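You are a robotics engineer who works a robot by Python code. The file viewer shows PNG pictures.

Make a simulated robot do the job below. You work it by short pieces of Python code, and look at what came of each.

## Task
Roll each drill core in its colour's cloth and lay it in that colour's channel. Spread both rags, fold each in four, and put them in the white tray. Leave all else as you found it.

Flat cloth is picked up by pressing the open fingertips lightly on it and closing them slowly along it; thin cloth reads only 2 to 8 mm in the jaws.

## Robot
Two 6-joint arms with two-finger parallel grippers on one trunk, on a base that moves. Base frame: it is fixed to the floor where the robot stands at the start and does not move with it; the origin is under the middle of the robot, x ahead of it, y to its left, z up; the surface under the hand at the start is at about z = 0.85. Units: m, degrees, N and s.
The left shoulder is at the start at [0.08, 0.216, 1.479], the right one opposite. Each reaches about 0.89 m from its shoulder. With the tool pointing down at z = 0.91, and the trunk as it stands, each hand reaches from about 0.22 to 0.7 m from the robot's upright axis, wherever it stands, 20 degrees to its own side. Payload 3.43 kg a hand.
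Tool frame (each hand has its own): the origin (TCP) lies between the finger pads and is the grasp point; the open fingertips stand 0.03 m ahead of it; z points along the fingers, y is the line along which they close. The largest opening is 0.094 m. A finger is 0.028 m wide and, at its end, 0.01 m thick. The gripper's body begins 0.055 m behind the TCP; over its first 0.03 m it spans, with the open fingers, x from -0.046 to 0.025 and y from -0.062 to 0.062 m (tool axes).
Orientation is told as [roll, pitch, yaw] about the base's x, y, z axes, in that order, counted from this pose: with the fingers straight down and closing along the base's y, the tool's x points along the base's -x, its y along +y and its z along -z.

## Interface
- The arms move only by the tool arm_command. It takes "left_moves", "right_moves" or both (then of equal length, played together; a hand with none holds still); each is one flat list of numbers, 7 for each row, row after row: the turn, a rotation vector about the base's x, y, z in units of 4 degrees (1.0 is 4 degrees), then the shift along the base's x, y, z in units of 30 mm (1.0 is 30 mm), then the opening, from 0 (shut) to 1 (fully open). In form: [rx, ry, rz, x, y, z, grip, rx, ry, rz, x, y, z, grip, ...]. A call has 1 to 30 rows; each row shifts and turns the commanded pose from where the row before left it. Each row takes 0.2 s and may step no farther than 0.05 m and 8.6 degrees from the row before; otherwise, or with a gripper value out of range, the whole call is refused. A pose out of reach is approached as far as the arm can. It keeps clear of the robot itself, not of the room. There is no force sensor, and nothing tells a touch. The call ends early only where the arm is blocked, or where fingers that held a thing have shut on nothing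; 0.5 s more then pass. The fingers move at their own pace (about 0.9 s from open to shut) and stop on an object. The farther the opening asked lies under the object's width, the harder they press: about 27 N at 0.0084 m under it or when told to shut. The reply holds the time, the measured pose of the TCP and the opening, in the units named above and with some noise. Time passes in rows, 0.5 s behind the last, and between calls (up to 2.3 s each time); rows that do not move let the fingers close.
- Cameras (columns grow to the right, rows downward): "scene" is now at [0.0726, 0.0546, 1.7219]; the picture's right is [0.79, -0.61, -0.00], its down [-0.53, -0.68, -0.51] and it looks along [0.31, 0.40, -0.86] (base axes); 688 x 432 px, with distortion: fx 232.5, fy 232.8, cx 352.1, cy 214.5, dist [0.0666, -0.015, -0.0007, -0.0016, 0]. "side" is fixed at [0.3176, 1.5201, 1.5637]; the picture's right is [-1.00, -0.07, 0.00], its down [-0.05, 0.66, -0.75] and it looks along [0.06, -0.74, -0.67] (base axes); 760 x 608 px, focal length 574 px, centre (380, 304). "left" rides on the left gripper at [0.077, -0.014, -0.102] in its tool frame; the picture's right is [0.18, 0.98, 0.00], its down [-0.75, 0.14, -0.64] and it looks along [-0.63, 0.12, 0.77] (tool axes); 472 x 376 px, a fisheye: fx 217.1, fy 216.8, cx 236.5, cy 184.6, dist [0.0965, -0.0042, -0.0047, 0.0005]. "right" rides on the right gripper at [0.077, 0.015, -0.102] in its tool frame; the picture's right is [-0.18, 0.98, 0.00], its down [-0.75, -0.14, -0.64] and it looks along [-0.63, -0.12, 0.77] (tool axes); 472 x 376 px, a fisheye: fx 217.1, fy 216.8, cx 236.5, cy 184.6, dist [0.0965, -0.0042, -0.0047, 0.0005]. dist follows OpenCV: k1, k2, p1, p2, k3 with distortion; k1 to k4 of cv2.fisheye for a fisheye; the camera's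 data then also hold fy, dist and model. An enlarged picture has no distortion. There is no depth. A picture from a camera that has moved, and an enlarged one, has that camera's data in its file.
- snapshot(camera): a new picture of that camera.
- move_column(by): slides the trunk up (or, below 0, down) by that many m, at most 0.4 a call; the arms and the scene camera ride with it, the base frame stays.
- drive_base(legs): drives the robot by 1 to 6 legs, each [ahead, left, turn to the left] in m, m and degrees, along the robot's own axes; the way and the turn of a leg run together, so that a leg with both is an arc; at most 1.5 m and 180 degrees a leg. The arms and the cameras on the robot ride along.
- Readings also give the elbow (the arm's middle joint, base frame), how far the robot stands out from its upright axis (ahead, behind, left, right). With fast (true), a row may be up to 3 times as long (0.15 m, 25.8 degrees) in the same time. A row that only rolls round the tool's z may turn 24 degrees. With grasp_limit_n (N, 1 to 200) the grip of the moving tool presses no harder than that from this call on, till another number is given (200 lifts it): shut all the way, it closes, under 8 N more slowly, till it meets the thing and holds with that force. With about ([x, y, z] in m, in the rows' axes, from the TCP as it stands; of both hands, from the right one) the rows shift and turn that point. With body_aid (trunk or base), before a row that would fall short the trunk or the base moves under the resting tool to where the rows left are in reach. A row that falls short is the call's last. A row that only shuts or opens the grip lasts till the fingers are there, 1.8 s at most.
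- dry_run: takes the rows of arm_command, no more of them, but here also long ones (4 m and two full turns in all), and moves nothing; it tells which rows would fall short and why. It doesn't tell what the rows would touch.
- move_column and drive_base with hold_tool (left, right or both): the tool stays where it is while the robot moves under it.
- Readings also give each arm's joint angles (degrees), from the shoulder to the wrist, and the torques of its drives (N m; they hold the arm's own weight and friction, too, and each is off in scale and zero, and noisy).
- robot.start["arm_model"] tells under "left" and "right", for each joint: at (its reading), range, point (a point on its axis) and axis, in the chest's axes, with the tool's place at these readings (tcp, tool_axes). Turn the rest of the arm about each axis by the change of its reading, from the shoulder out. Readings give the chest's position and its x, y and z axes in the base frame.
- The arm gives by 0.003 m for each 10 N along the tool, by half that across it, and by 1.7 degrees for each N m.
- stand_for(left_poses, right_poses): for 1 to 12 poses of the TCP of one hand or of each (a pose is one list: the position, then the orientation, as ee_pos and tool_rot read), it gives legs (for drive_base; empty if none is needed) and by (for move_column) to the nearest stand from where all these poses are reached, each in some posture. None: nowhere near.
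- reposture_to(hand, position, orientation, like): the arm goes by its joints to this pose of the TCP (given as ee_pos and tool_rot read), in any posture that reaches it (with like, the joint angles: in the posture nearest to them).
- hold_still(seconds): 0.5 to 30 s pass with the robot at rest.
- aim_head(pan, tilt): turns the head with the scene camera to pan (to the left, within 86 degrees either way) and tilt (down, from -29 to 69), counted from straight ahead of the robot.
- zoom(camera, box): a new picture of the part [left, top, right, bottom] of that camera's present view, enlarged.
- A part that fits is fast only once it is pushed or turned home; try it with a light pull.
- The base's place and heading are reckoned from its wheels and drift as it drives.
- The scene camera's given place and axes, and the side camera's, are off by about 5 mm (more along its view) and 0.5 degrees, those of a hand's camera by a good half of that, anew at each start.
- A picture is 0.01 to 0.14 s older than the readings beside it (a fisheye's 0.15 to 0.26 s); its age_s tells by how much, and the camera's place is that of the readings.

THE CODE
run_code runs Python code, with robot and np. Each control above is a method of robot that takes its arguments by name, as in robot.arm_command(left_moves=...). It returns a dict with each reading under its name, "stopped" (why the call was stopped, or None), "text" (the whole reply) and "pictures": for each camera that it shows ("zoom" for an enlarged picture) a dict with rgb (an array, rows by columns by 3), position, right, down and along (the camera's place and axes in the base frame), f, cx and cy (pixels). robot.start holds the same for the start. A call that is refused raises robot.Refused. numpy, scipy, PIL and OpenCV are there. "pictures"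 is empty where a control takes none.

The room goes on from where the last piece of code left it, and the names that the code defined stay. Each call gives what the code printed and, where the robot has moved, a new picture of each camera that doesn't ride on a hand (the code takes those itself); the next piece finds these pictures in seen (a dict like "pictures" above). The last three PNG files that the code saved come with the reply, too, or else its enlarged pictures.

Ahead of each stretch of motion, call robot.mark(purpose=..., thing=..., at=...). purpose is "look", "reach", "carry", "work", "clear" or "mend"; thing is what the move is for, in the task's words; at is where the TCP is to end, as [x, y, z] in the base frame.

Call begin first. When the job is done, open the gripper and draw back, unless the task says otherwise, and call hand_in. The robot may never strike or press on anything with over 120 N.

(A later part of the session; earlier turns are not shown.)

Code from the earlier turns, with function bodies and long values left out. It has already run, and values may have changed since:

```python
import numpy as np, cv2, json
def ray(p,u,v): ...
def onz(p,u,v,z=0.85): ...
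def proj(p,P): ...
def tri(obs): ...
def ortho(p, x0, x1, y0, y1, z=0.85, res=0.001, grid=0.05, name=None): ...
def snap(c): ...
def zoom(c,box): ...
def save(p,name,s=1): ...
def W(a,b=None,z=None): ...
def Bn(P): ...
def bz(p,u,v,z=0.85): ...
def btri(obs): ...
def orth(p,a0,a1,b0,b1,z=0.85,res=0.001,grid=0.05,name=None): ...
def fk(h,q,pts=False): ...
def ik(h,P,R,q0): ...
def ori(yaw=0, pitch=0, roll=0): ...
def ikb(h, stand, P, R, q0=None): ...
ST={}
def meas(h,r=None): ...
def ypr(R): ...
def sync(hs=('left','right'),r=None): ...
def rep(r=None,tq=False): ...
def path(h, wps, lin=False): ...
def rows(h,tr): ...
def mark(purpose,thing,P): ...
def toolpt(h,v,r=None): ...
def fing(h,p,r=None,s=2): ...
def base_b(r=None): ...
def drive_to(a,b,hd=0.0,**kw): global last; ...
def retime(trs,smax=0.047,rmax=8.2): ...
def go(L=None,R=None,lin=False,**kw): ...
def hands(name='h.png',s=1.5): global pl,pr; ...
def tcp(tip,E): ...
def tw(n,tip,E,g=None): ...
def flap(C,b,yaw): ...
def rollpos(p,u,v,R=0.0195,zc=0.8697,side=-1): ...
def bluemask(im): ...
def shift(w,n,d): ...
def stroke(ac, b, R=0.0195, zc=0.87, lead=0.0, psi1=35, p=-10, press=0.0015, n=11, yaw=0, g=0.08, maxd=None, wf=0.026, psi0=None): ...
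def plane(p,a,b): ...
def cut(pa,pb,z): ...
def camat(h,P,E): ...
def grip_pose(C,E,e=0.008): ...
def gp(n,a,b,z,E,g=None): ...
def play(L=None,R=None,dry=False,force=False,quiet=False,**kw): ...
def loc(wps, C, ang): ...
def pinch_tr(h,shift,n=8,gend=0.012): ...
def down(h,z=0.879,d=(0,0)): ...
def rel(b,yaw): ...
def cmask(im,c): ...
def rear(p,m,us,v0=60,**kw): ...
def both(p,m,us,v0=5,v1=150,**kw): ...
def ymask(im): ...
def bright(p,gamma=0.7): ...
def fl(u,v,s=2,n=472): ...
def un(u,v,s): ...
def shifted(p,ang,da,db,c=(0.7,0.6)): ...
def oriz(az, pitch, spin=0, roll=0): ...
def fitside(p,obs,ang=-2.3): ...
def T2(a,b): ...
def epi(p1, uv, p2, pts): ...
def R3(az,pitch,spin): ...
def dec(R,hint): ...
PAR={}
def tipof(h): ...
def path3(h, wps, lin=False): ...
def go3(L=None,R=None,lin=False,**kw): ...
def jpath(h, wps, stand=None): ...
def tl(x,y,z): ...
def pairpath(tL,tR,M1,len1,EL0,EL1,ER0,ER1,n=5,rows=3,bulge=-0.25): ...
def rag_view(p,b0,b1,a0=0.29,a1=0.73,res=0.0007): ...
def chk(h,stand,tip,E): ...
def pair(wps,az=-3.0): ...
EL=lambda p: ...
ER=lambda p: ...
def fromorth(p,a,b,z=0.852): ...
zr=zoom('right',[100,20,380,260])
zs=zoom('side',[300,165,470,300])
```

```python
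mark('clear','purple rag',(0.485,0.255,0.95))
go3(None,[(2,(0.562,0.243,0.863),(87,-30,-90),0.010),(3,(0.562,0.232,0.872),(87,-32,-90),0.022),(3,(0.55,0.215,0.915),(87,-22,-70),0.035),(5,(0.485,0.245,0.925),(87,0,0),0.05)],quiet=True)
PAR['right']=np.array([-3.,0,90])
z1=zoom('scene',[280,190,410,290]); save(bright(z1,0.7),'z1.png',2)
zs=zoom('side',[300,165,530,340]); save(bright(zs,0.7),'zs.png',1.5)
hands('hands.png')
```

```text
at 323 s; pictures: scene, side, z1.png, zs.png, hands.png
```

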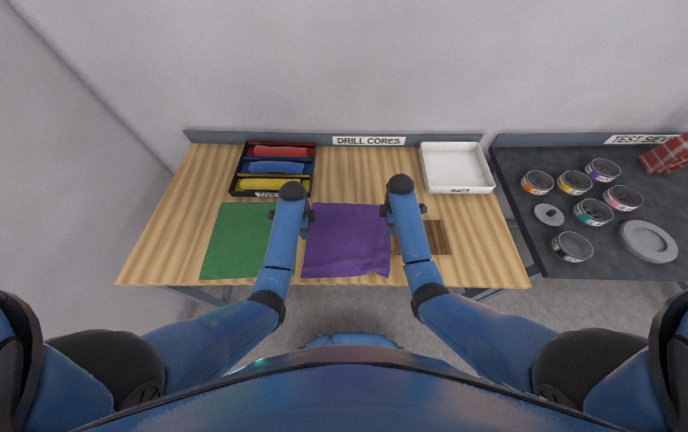

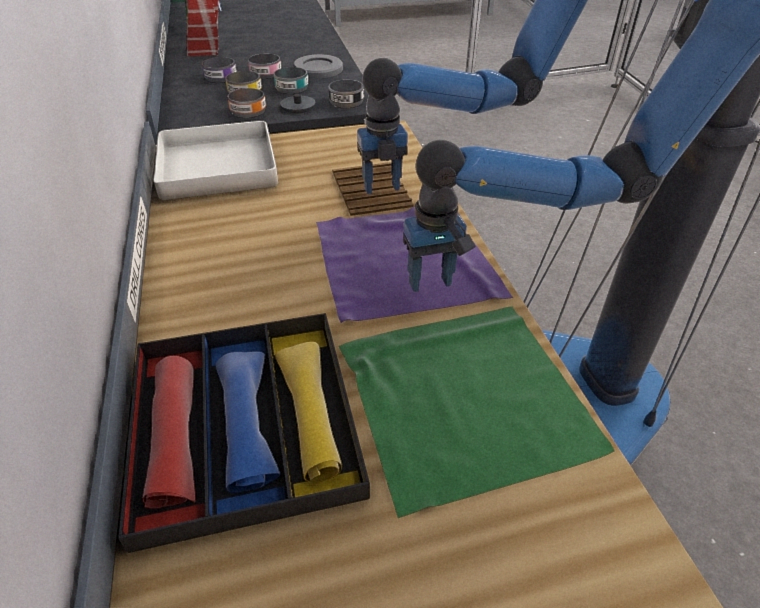

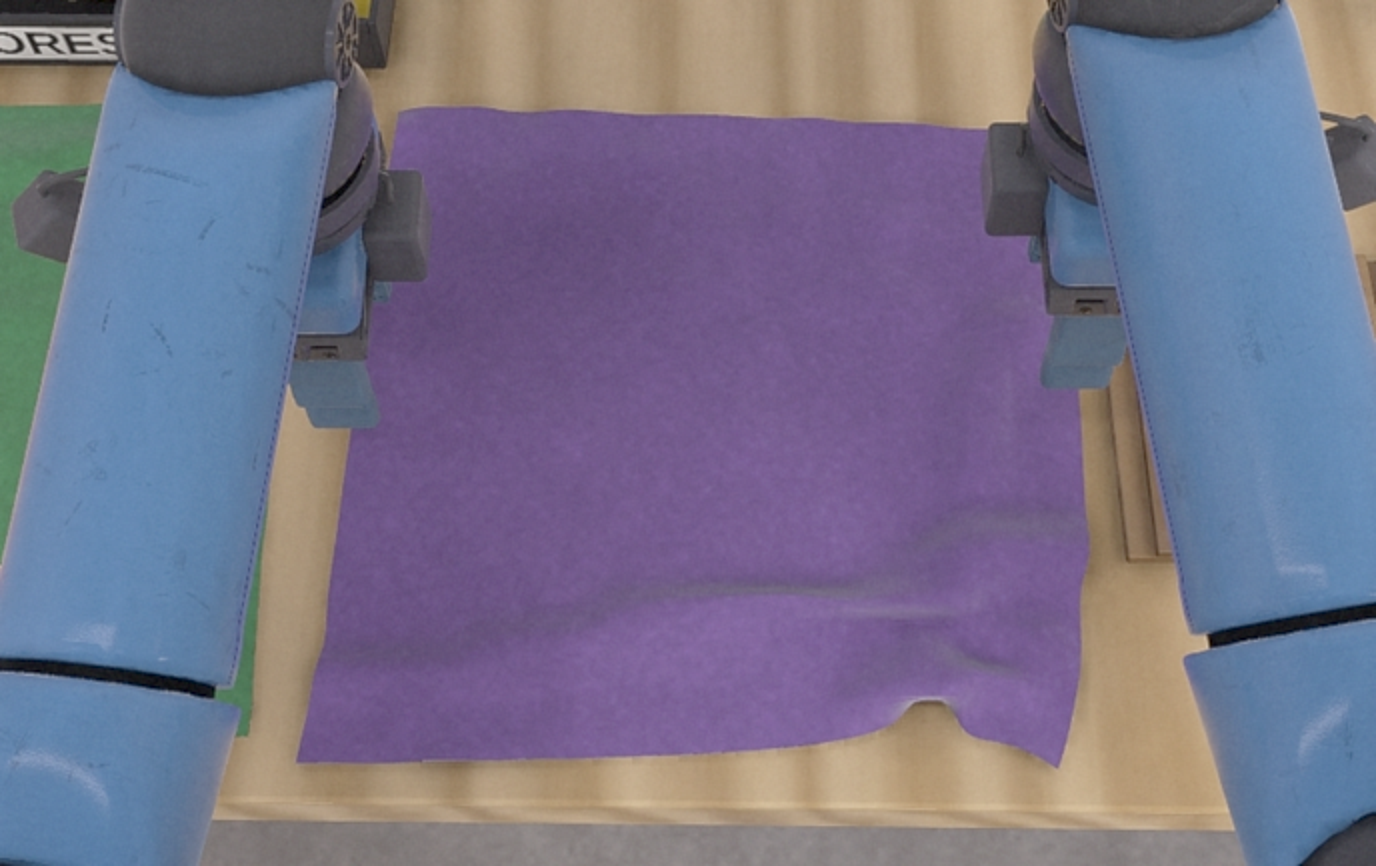

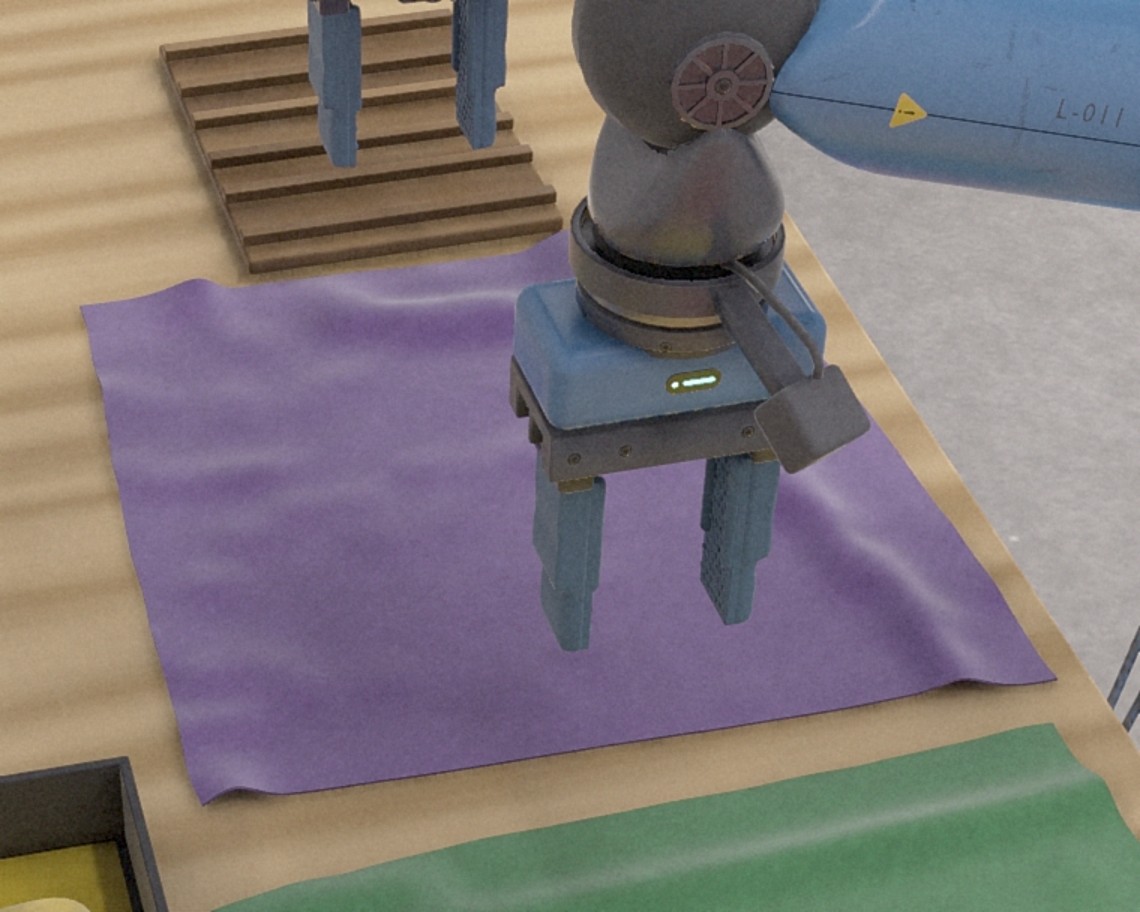

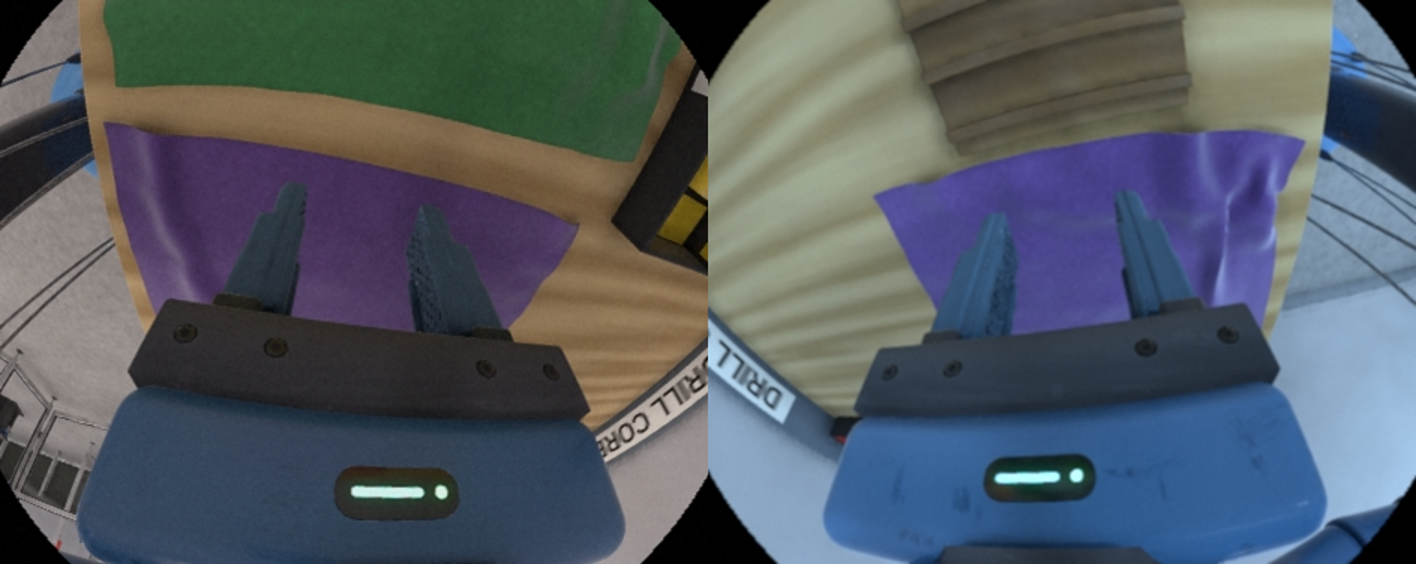

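```python
pl=zoom('left',[30,40,430,240]); pr=zoom('right',[80,40,440,240])
orth(z1,0.28,0.68,0.20,0.62,z=0.852,res=0.0005,grid=0.02,name='o.png')
pr0=snap('right'); orth(pr0,0.28,0.68,0.20,0.40,z=0.852,res=0.0005,grid=0.02,name='or.png')
pl0=snap('left'); orth(pl0,0.28,0.68,0.44,0.64,z=0.852,res=0.0005,grid=0.02,name='ol.png')
```

```text
at 323 s; pictures: o.png, or.png, ol.png
```

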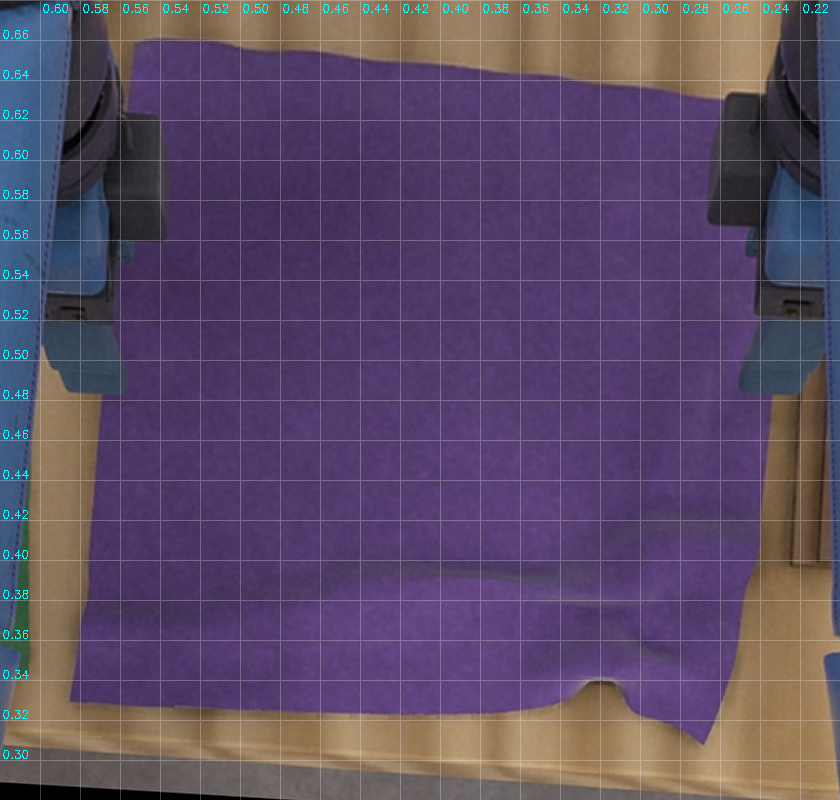

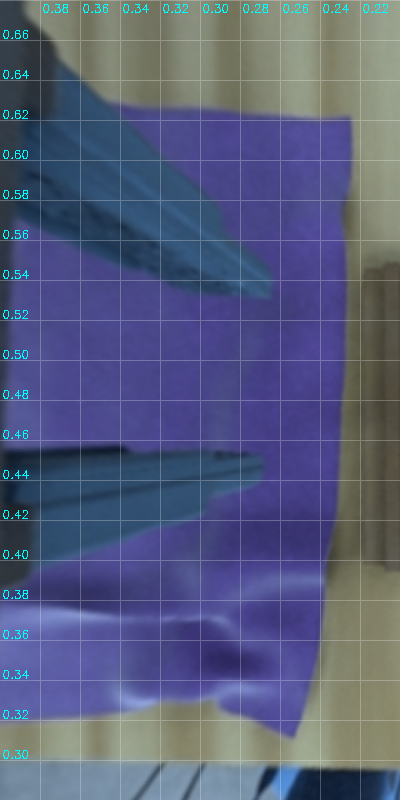

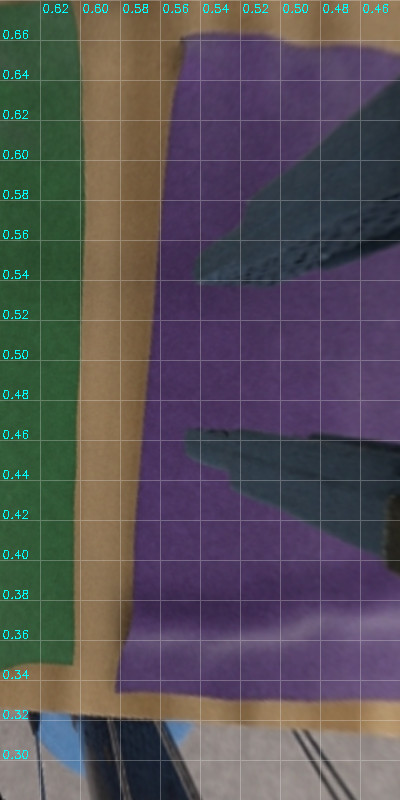

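```python
mark('work','purple rag',(0.318,0.266,0.882))
go3(None,[(4,(0.37,0.275,0.895),(-3,0,90),0.015),(3,(0.335,0.283,0.858),(-3,0,86),0.008),(1,(0.334,0.283,0.8513),None,None),(1,(0.333,0.282,0.8512),None,None),(4,(0.317,0.265,0.8512),None,None),(1,(0.3155,0.2635,0.855),None,None),(2,(0.325,0.262,0.885),None,0.02),(5,(0.46,0.258,0.905),(-6,0,90),0.05)],quiet=True)
z1=zoom('scene',[280,190,410,290]); orth(z1,0.27,0.68,0.20,0.62,z=0.852,res=0.0005,grid=0.02,name='o.png')
zs=zoom('side',[300,165,530,340]); save(bright(zs,0.7),'zs.png',1.5)
hands('hands.png')
```

```text
at 327 s; pictures: scene, side, o.png, zs.png, hands.png
```

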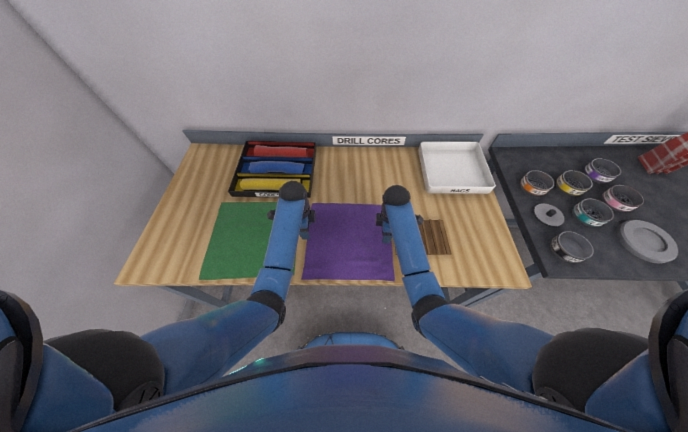

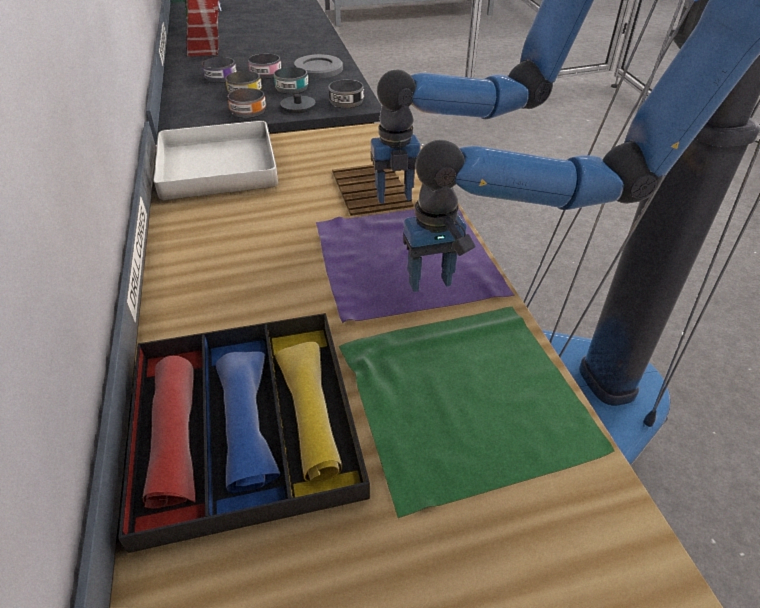

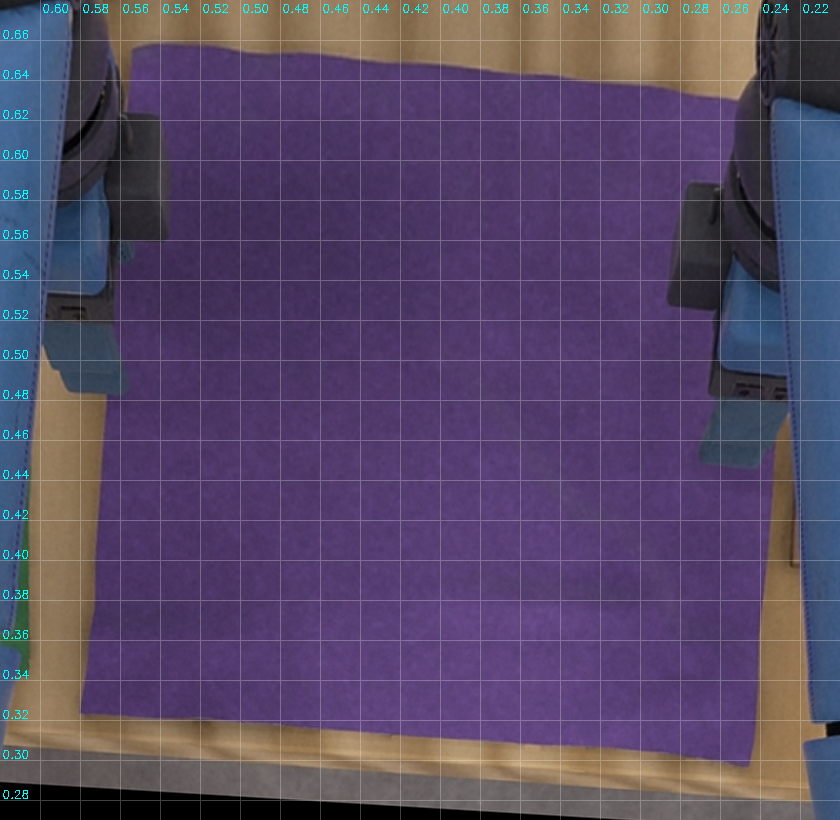

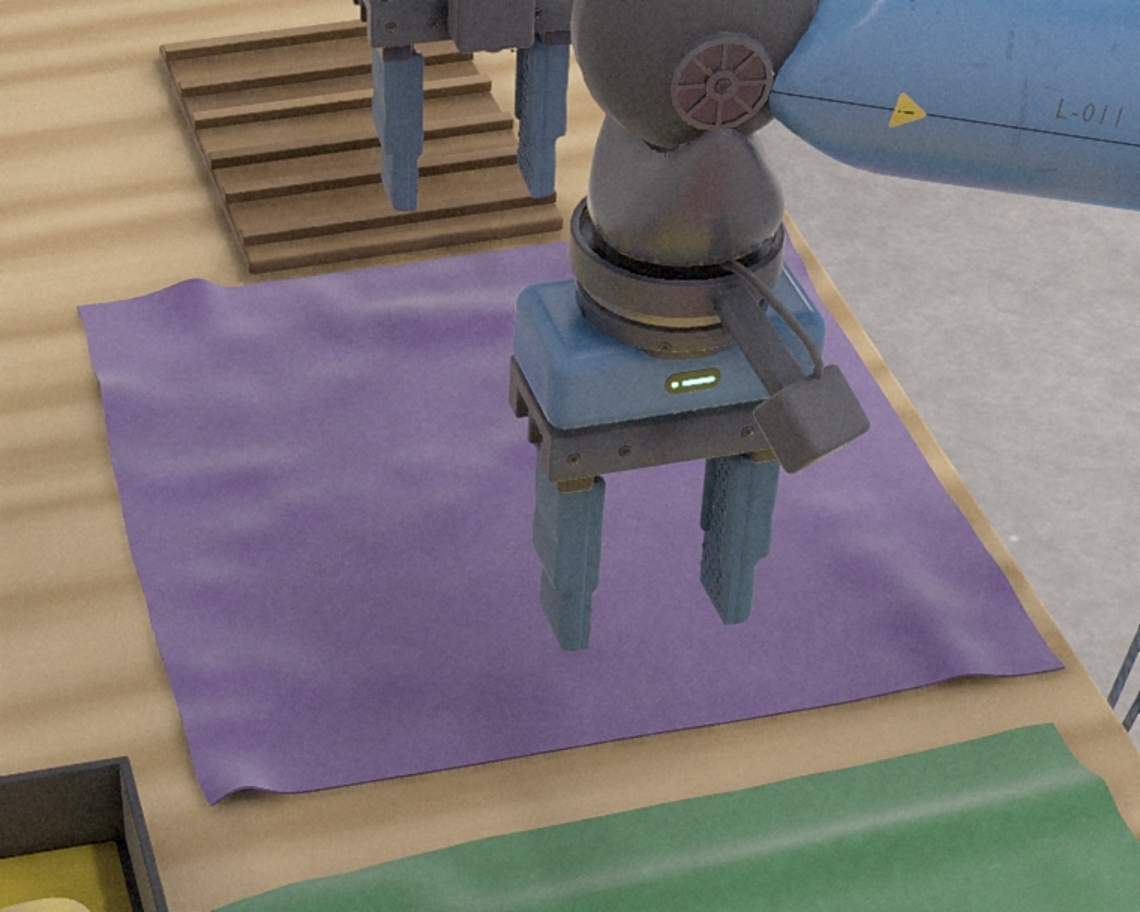

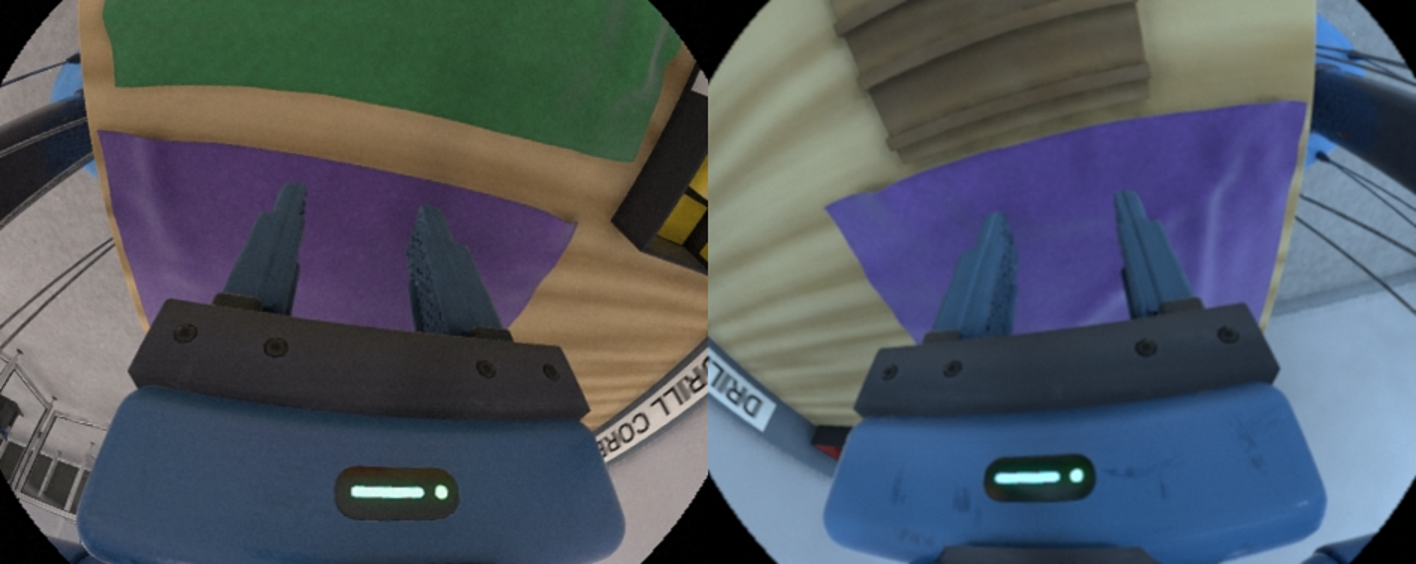

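```python
pl0=snap('left'); pr0=snap('right')
def corners_from(p,z=0.852,a0=0.27,a1=0.70,b0=0.18,b1=0.62,res=0.0005,col='purple'):
    im=orth(p,a0,a1,b0,b1,z=z,res=res,grid=0,name=None)
    return im
for nm,p,pts in [('L',pl0,[(97,130),(577,223)]),('R',pr0,[(826-708,207),(1305-708,101)])]:
    print(nm,[bz(p,u/1.5,v/1.5,0.852).round(4) for u,v in pts])
st=(*base_b()[:2],1.445,base_b()[2])
def pairpose(c,wd,p,A):
    e=np.array([-np.sin(np.radians(A)),np.cos(np.radians(A)),0]); c=np.array(c,float)
    return [('left',c+e*wd/2,(A,p,-90)),('right',c-e*wd/2,(A,p,90))]
for c_,wd,p,A in [((0.50,0.41,0.95),0.295,-15,0),((0.57,0.45,1.03),0.295,-35,25),((0.62,0.485,1.02),0.295,-35,45),((0.62,0.485,1.02),0.295,-25,45),((0.55,0.415,0.93),0.295,-35,45),((0.475,0.34,0.862),0.295,-35,45),
                  ((0.53,0.395,0.85),0.128,0,-45),((0.53,0.395,0.90),0.128,0,-45),((0.55,0.40,1.0),0.128,-20,-25),((0.60,0.41,1.12),0.128,-40,-3)]:
    out=[]
    for h,t,E in pairpose(c_,wd,p,A):
        q,e=chk(h,st,t,E); out.append(str(q.astype(int))+('' if e<0.001 else '!%.3f'%e))
    print(c_,p,A,out)
```

```text
L [array([0.3279, 0.577 , 0.852 ]), array([0.6593, 0.5494, 0.852 ])]
R [array([0.6223, 0.2195, 0.852 ]), array([0.3039, 0.2415, 0.852 ])]
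(0.5, 0.41, 0.95) -15 0 ['[ -7   7   0 105  -3 -98 -80]', '[-12  11   0 100  -2 -96 -82]']
(0.57, 0.45, 1.03) -35 25 ['[-14   3   0 119 -23 -94 -55]', '[ -11   24    0   90   10  -80 -106]']
(0.62, 0.485, 1.02) -35 45 ['[ -17    9    0  110  -32 -100  -36]', '[ -12   46    0   50   22  -68 -130]']
(0.62, 0.485, 1.02) -25 45 ['[ -12   12    0  109  -23 -107  -39]', '[ -14   54    0   37   15  -71 -127]']
(0.55, 0.415, 0.93) -35 45 ['[-31   1   0 103 -35 -95 -16]', '[  -5   29    0   63   25  -67 -138]']
(0.475, 0.34, 0.862) -35 45 ['[-48   0   0  92 -35 -95   5]', '[   4   17    0   69   30  -67 -149]']
(0.53, 0.395, 0.85) 0 -45 ['[ -17   37    0   43    0  -80 -115]', '[-22  20   0  70   0 -91 -27]']
(0.53, 0.395, 0.9) 0 -45 ['[ -17   34    0   57    0  -91 -115]', '[ -22   20    0   80    0 -100  -27]']
(0.55, 0.4, 1.0) -20 -25 ['[-14  21   0  94   3 -95 -97]', '[ -26   19    0   97  -15 -102  -47]']
(0.6, 0.41, 1.12) -40 -3 ['[-17  20   0 111 -11 -93 -77]', '[-24  23   0 107 -15 -92 -72]']
at 327 s; pictures: none, as the robot has not moved
```

```python
mark('reach','purple rag',(0.478,0.398,0.88))
go3([(4,(0.4905,0.546,0.860),(-5,0,-90),None),(2,(0.4905,0.546,0.8493),None,None)],[(4,(0.4647,0.251,0.860),(-5,0,90),None),(2,(0.4647,0.251,0.8493),None,None)])
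hands('h1.png')
play(pinch_tr('left',np.array([0,0.001,0]),n=6),pinch_tr('right',np.array([0,-0.001,0]),n=6))
hands('hands.png')
z1=zoom('scene',[280,190,410,290]); orth(z1,0.27,0.68,0.20,0.62,z=0.852,res=0.0005,grid=0.02,name='o.png')
```

```text
left P [0.4892 0.546  0.8825] ypr [-94.9  -0.3  -0.1] open 0.0497 err mm [-1.3  0.   3.2] q [-7.3, 13.7, 0.0, 80.3, 0.1, -93.7, -84.1]
right P [0.4634 0.2506 0.8816] ypr [84.8 -0.1  0.2] open 0.05 err mm [-1.3 -0.4  2.3] q [-10.2, 13.0, 0.0, 81.1, 0.2, -93.9, -78.0]
t 328.9 stopped None chest [-0.038  0.418  1.446]
left P [0.4896 0.5463 0.8824] ypr [-94.9  -0.2  -0. ] open 0.0028 err mm [-0.9 -0.7  3.1] q [-7.3, 13.7, 0.0, 80.2, -0.1, -93.8, -84.1]
right P [0.4635 0.2504 0.8816] ypr [84.8 -0.2 -0. ] open 0.0105 err mm [-1.2  0.4  2.3] q [-10.3, 12.9, 0.0, 81.2, -0.1, -93.9, -77.9]
t 337.3 stopped None chest [-0.038  0.418  1.445]
at 337 s; pictures: scene, side, h1.png, hands.png, o.png
```

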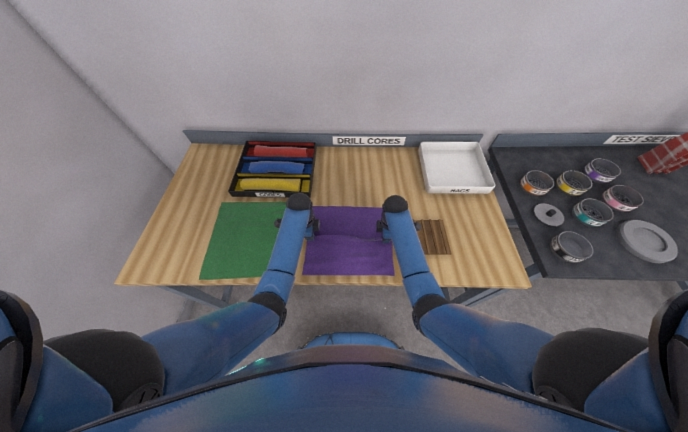

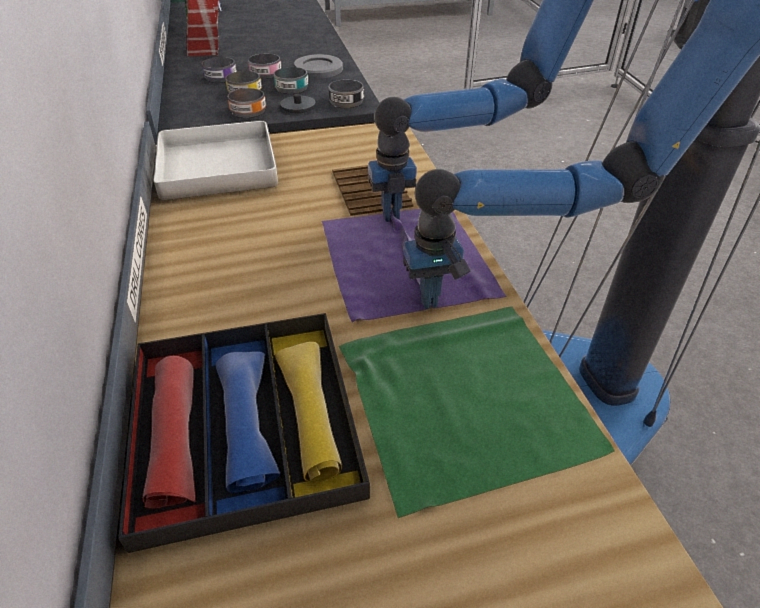

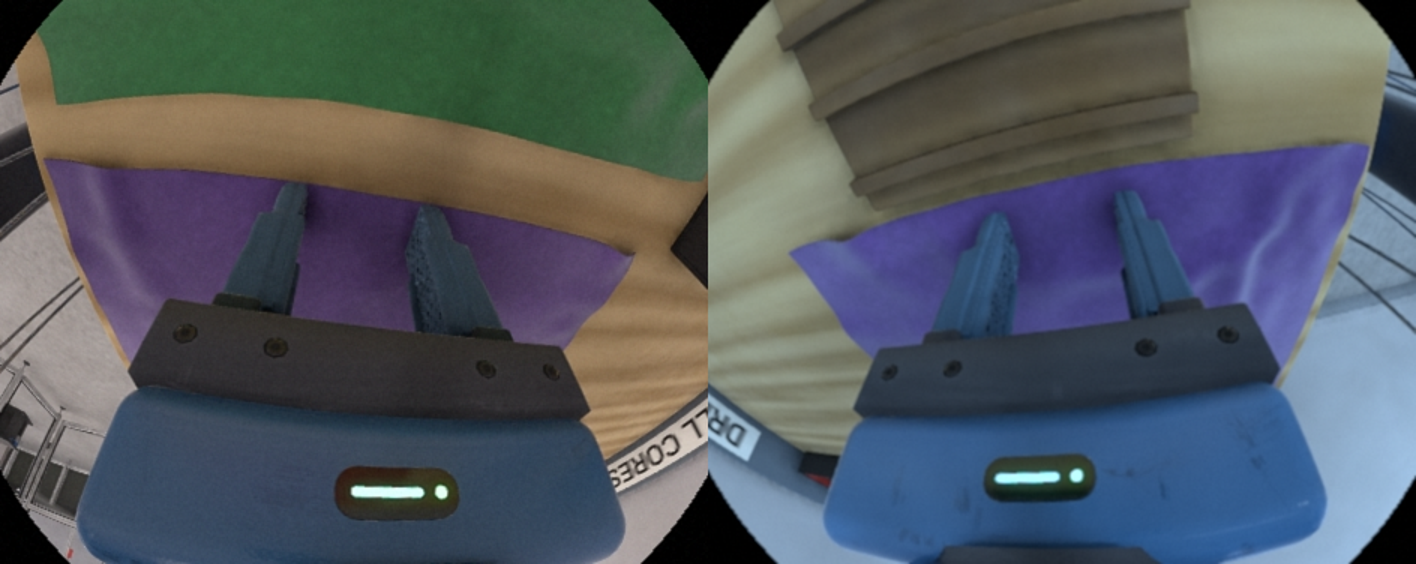

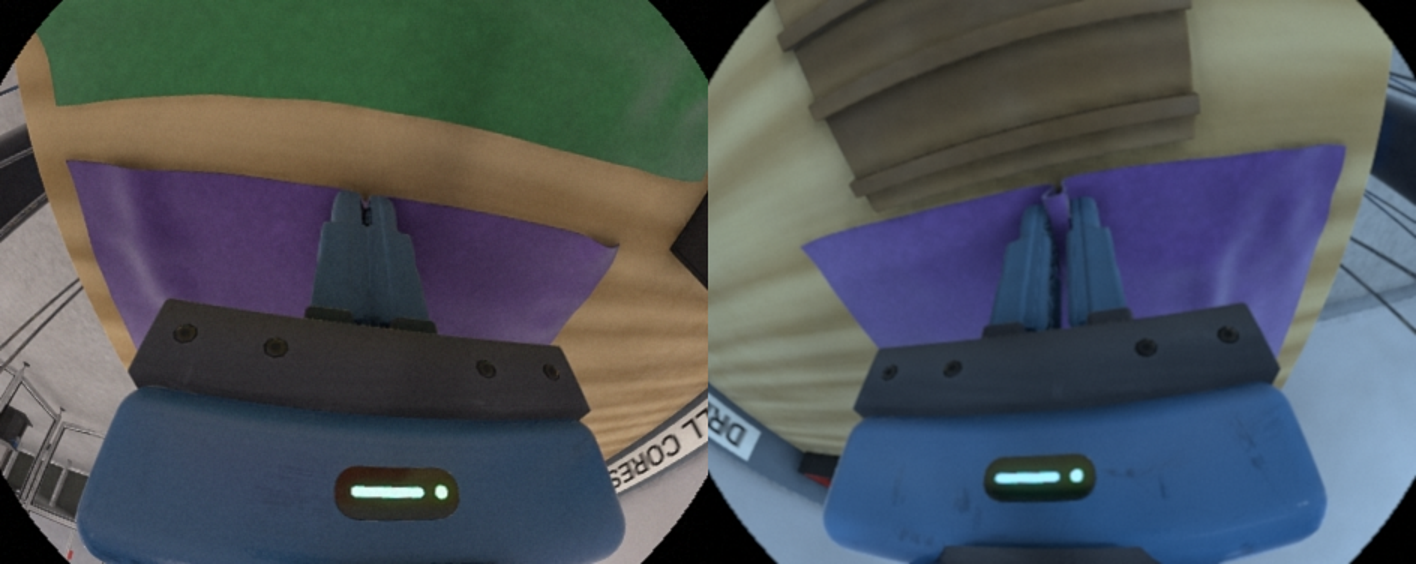

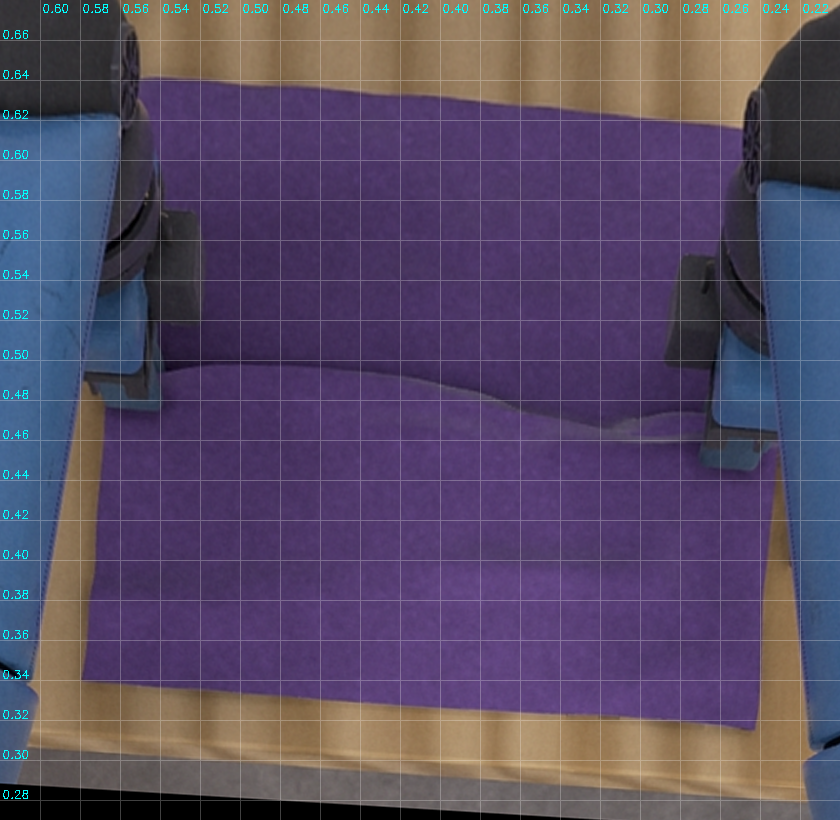

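```python
zr=zoom('right',[185,100,285,200]); save(bright(zr,0.7),'zr.png',1.5)
zs=zoom('side',[360,190,440,260]); save(bright(zs,0.7),'zs.png',1.5)
s=robot.snapshot(camera='right'); print({k:v for k,v in s.items() if 'open' in k}); print(s['text'][:300]); print(ST['right']['g'])
```

```text
{}
taken
0
at 337 s; pictures: zr.png, zs.png
```

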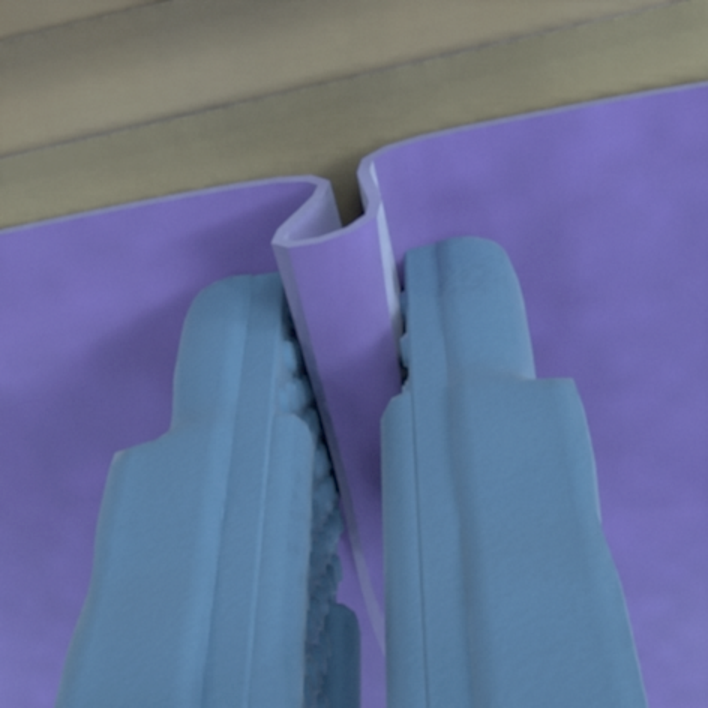

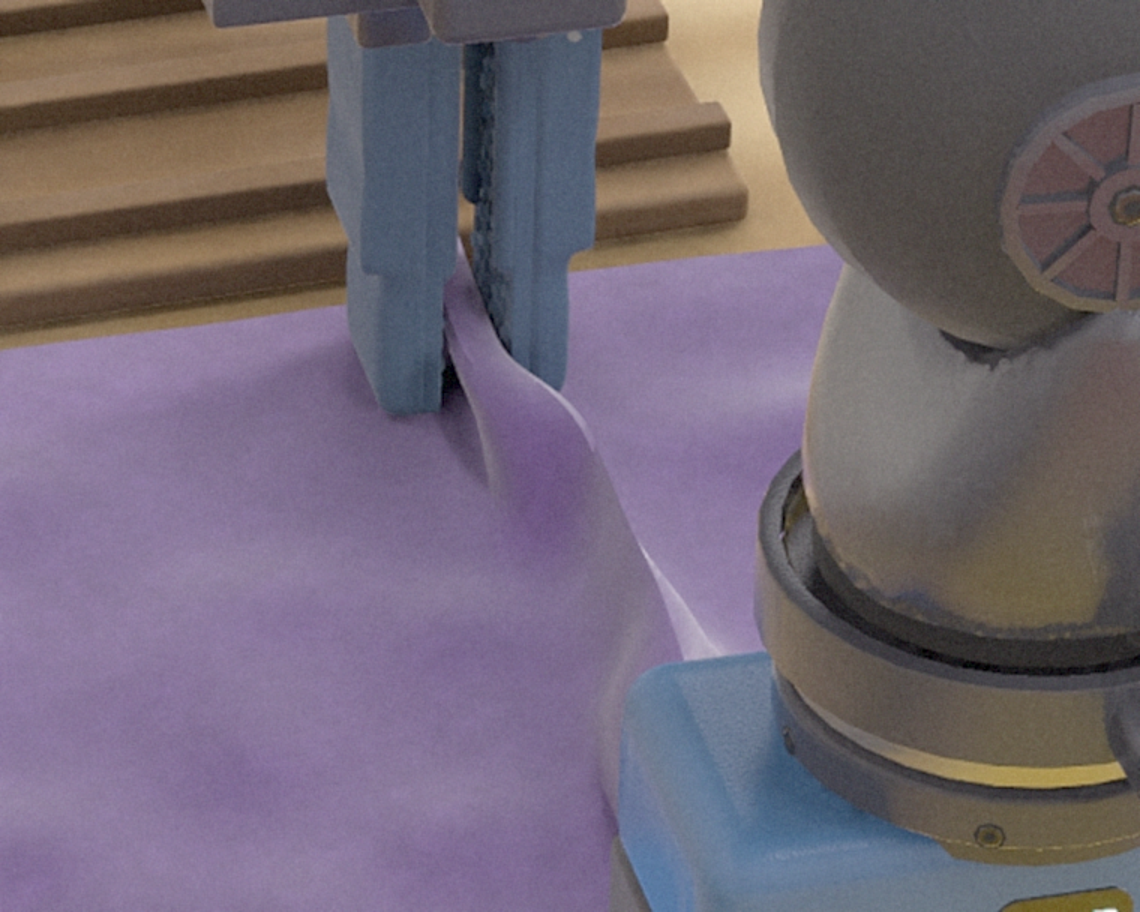

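```python
wd=float(np.linalg.norm(tipof('left')-tipof('right'))); print(wd)
mark('work','purple rag',(0.615,0.48,1.055))
go3(*pair([(3,(0.479,0.399,0.895),wd,-3,None,-5),(4,(0.50,0.408,0.985),wd,-18,None,0),(4,(0.555,0.44,1.035),wd,-32,None,22),(5,(0.615,0.48,1.028),wd,-35,None,45)]))
z1=zoom('scene',[270,130,420,260]); zs=zoom('side',[230,130,500,370])
save(bright(zs,0.7),'zs.png',1.5); save(bright(z1,0.7),'z1.png',2)
hands('hands.png')
```

```text
0.29811849992913897
left P [0.4972 0.5728 1.0533] ypr [-39.4 -23.9  26.4] open 0.0028 err mm [-0.3 -0.5  0.7] q [-17.8, 8.7, 0.0, 111.6, -32.6, -102.5, -36.0]
right P [0.7061 0.3631 1.0529] ypr [140.7 -23.9  26.3] open 0.0095 err mm [-2.1  0.7  0.3] q [-11.3, 44.1, 0.0, 54.2, 21.6, -70.6, -129.3]
t 341.0 stopped None chest [-0.037  0.419  1.445]
at 342 s; pictures: scene, side, zs.png, z1.png, hands.png
```

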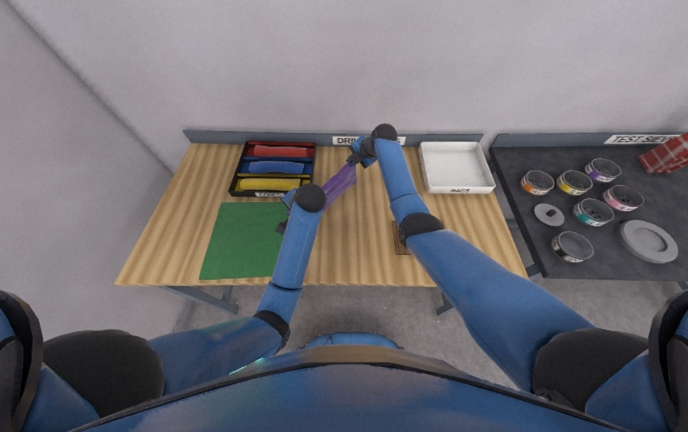

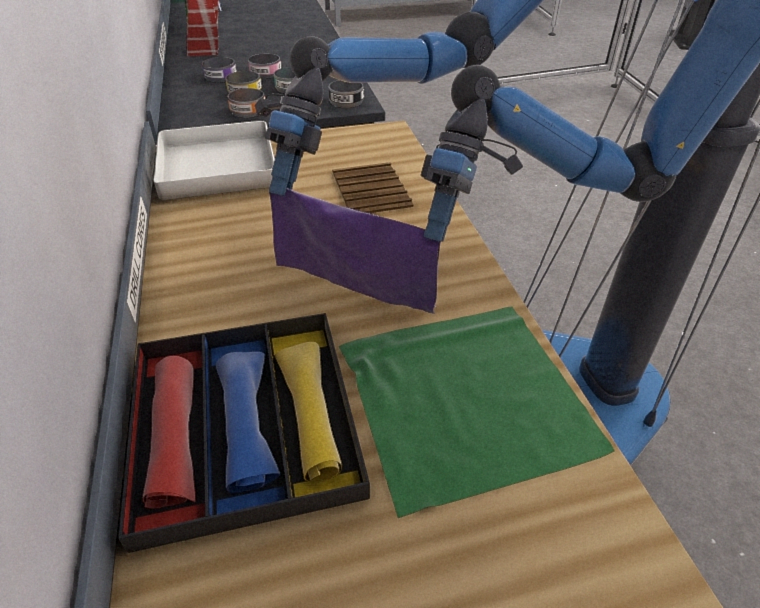

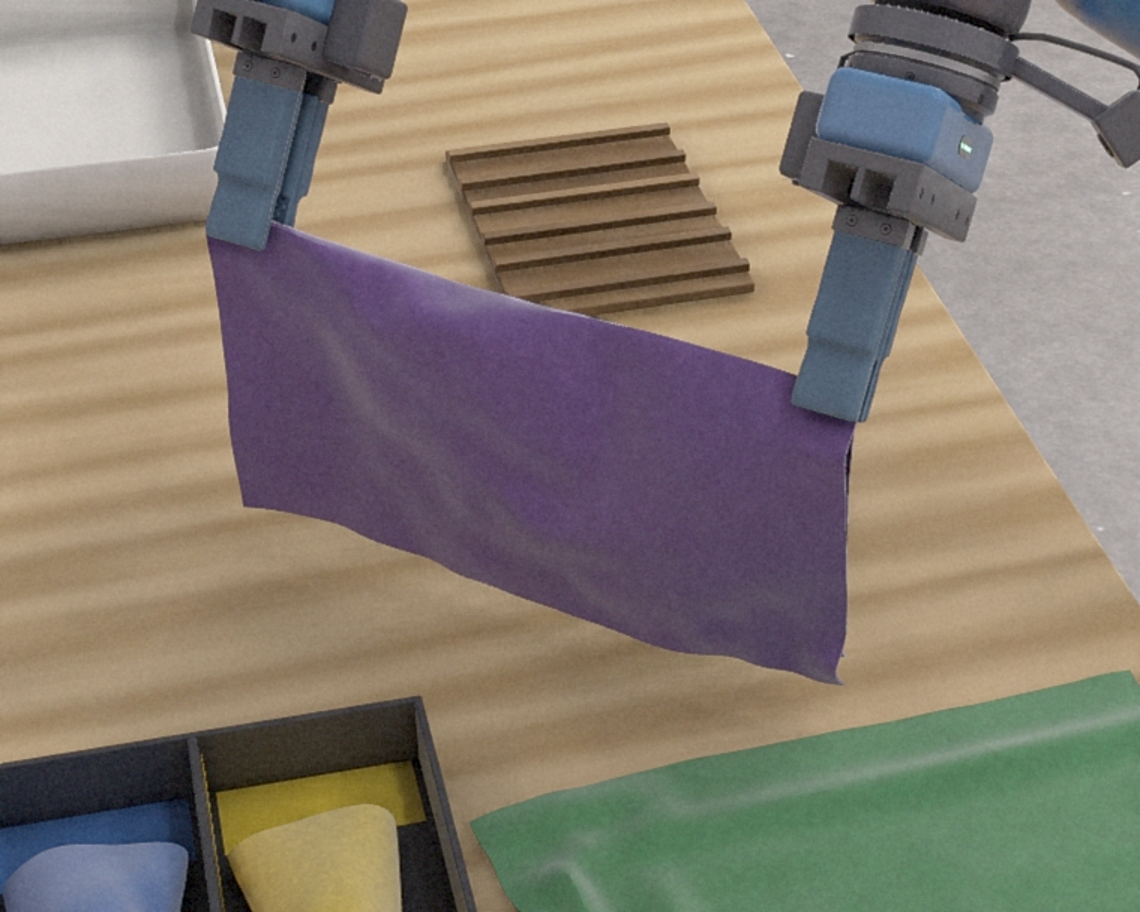

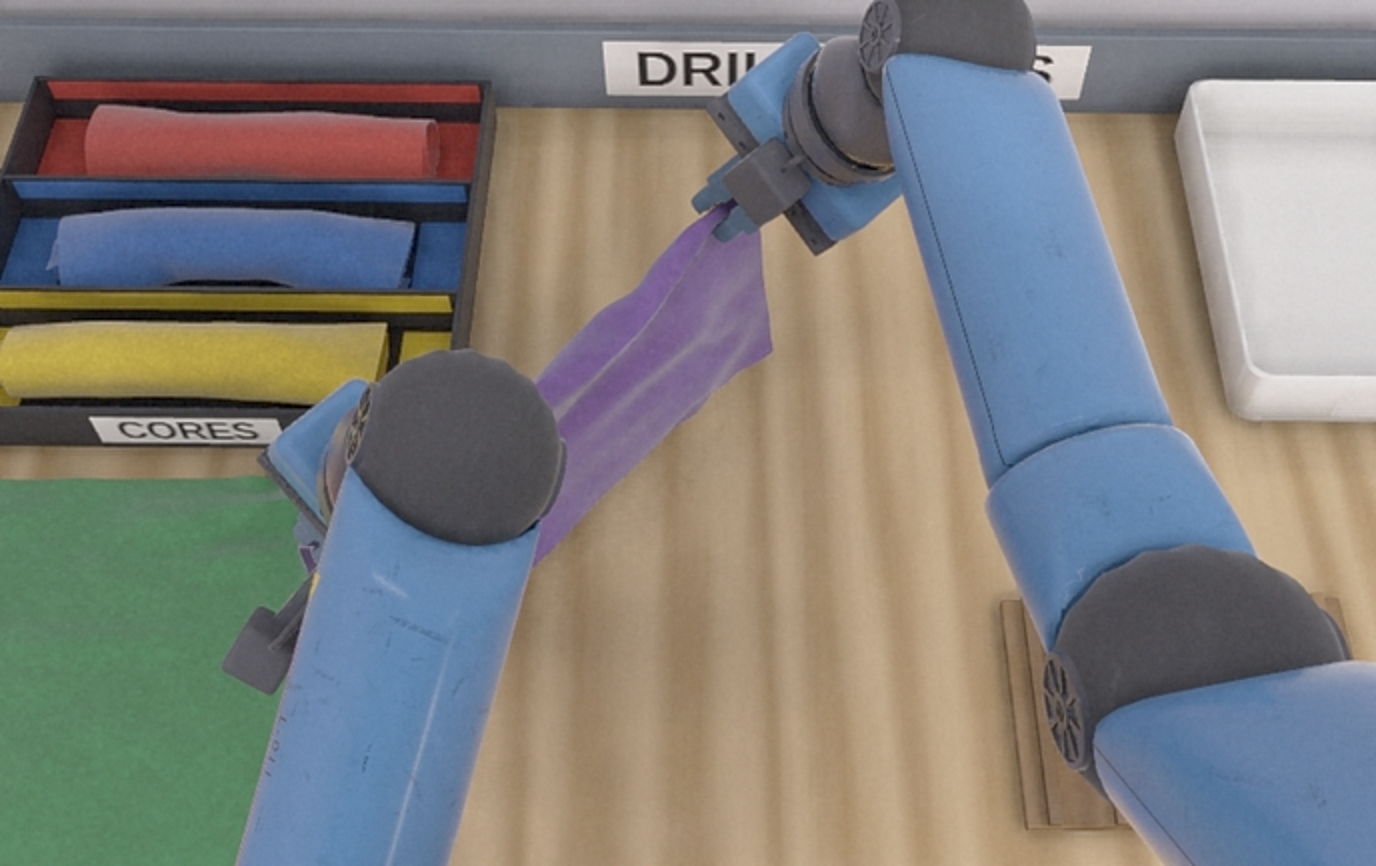

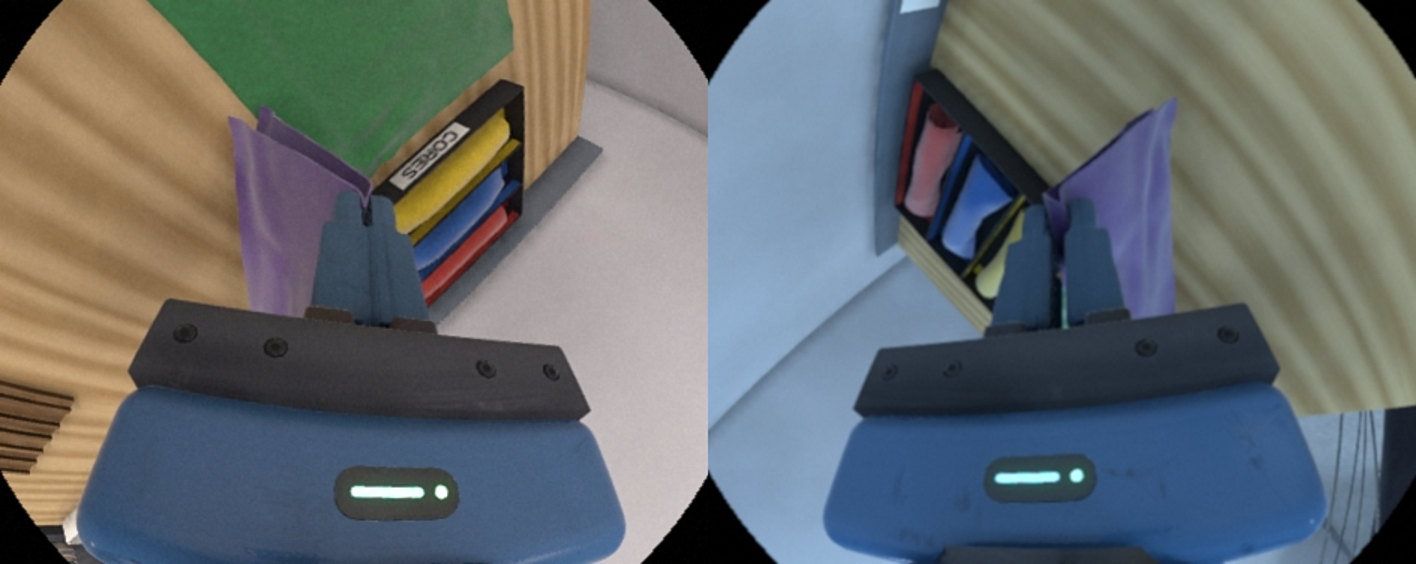

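```python
u=np.array([np.cos(np.radians(45)),np.sin(np.radians(45))]); c0=np.array([0.615,0.48])
S=lambda s,z:(*(c0-s*u),z)
mark('work','purple rag',S(0.19,0.89))
go3(*pair([(2,S(0.008,1.005),wd,-35,None,45),(2,S(0.04,0.991),wd,-35,None,45),(3,S(0.10,0.932),wd,-36,None,45),(3,S(0.16,0.880),wd,-38,None,45),(3,S(0.19,0.863),wd,-40,None,45)]))
z1=zoom('scene',[270,150,420,280]); zs=zoom('side',[250,150,500,370])
save(bright(zs,0.7),'zs.png',1.5); save(bright(z1,0.7),'z1.png',2)
hands('hands.png')
```

```text
left P [0.3608 0.4371 0.8866] ypr [-37.5 -27.1  30.6] open 0.0028 err mm [-0.8 -0.3  0.6] q [-49.9, 0.0, 0.0, 89.6, -39.7, -94.9, 6.7]
right P [0.572  0.2265 0.8859] ypr [142.5 -26.6  30.5] open 0.0095 err mm [-0.5 -0.1 -0.1] q [4.7, 17.1, 0.0, 67.7, 35.0, -63.4, -153.4]
t 345.2 stopped None chest [-0.037  0.418  1.445]
at 345 s; pictures: scene, side, zs.png, z1.png, hands.png
```

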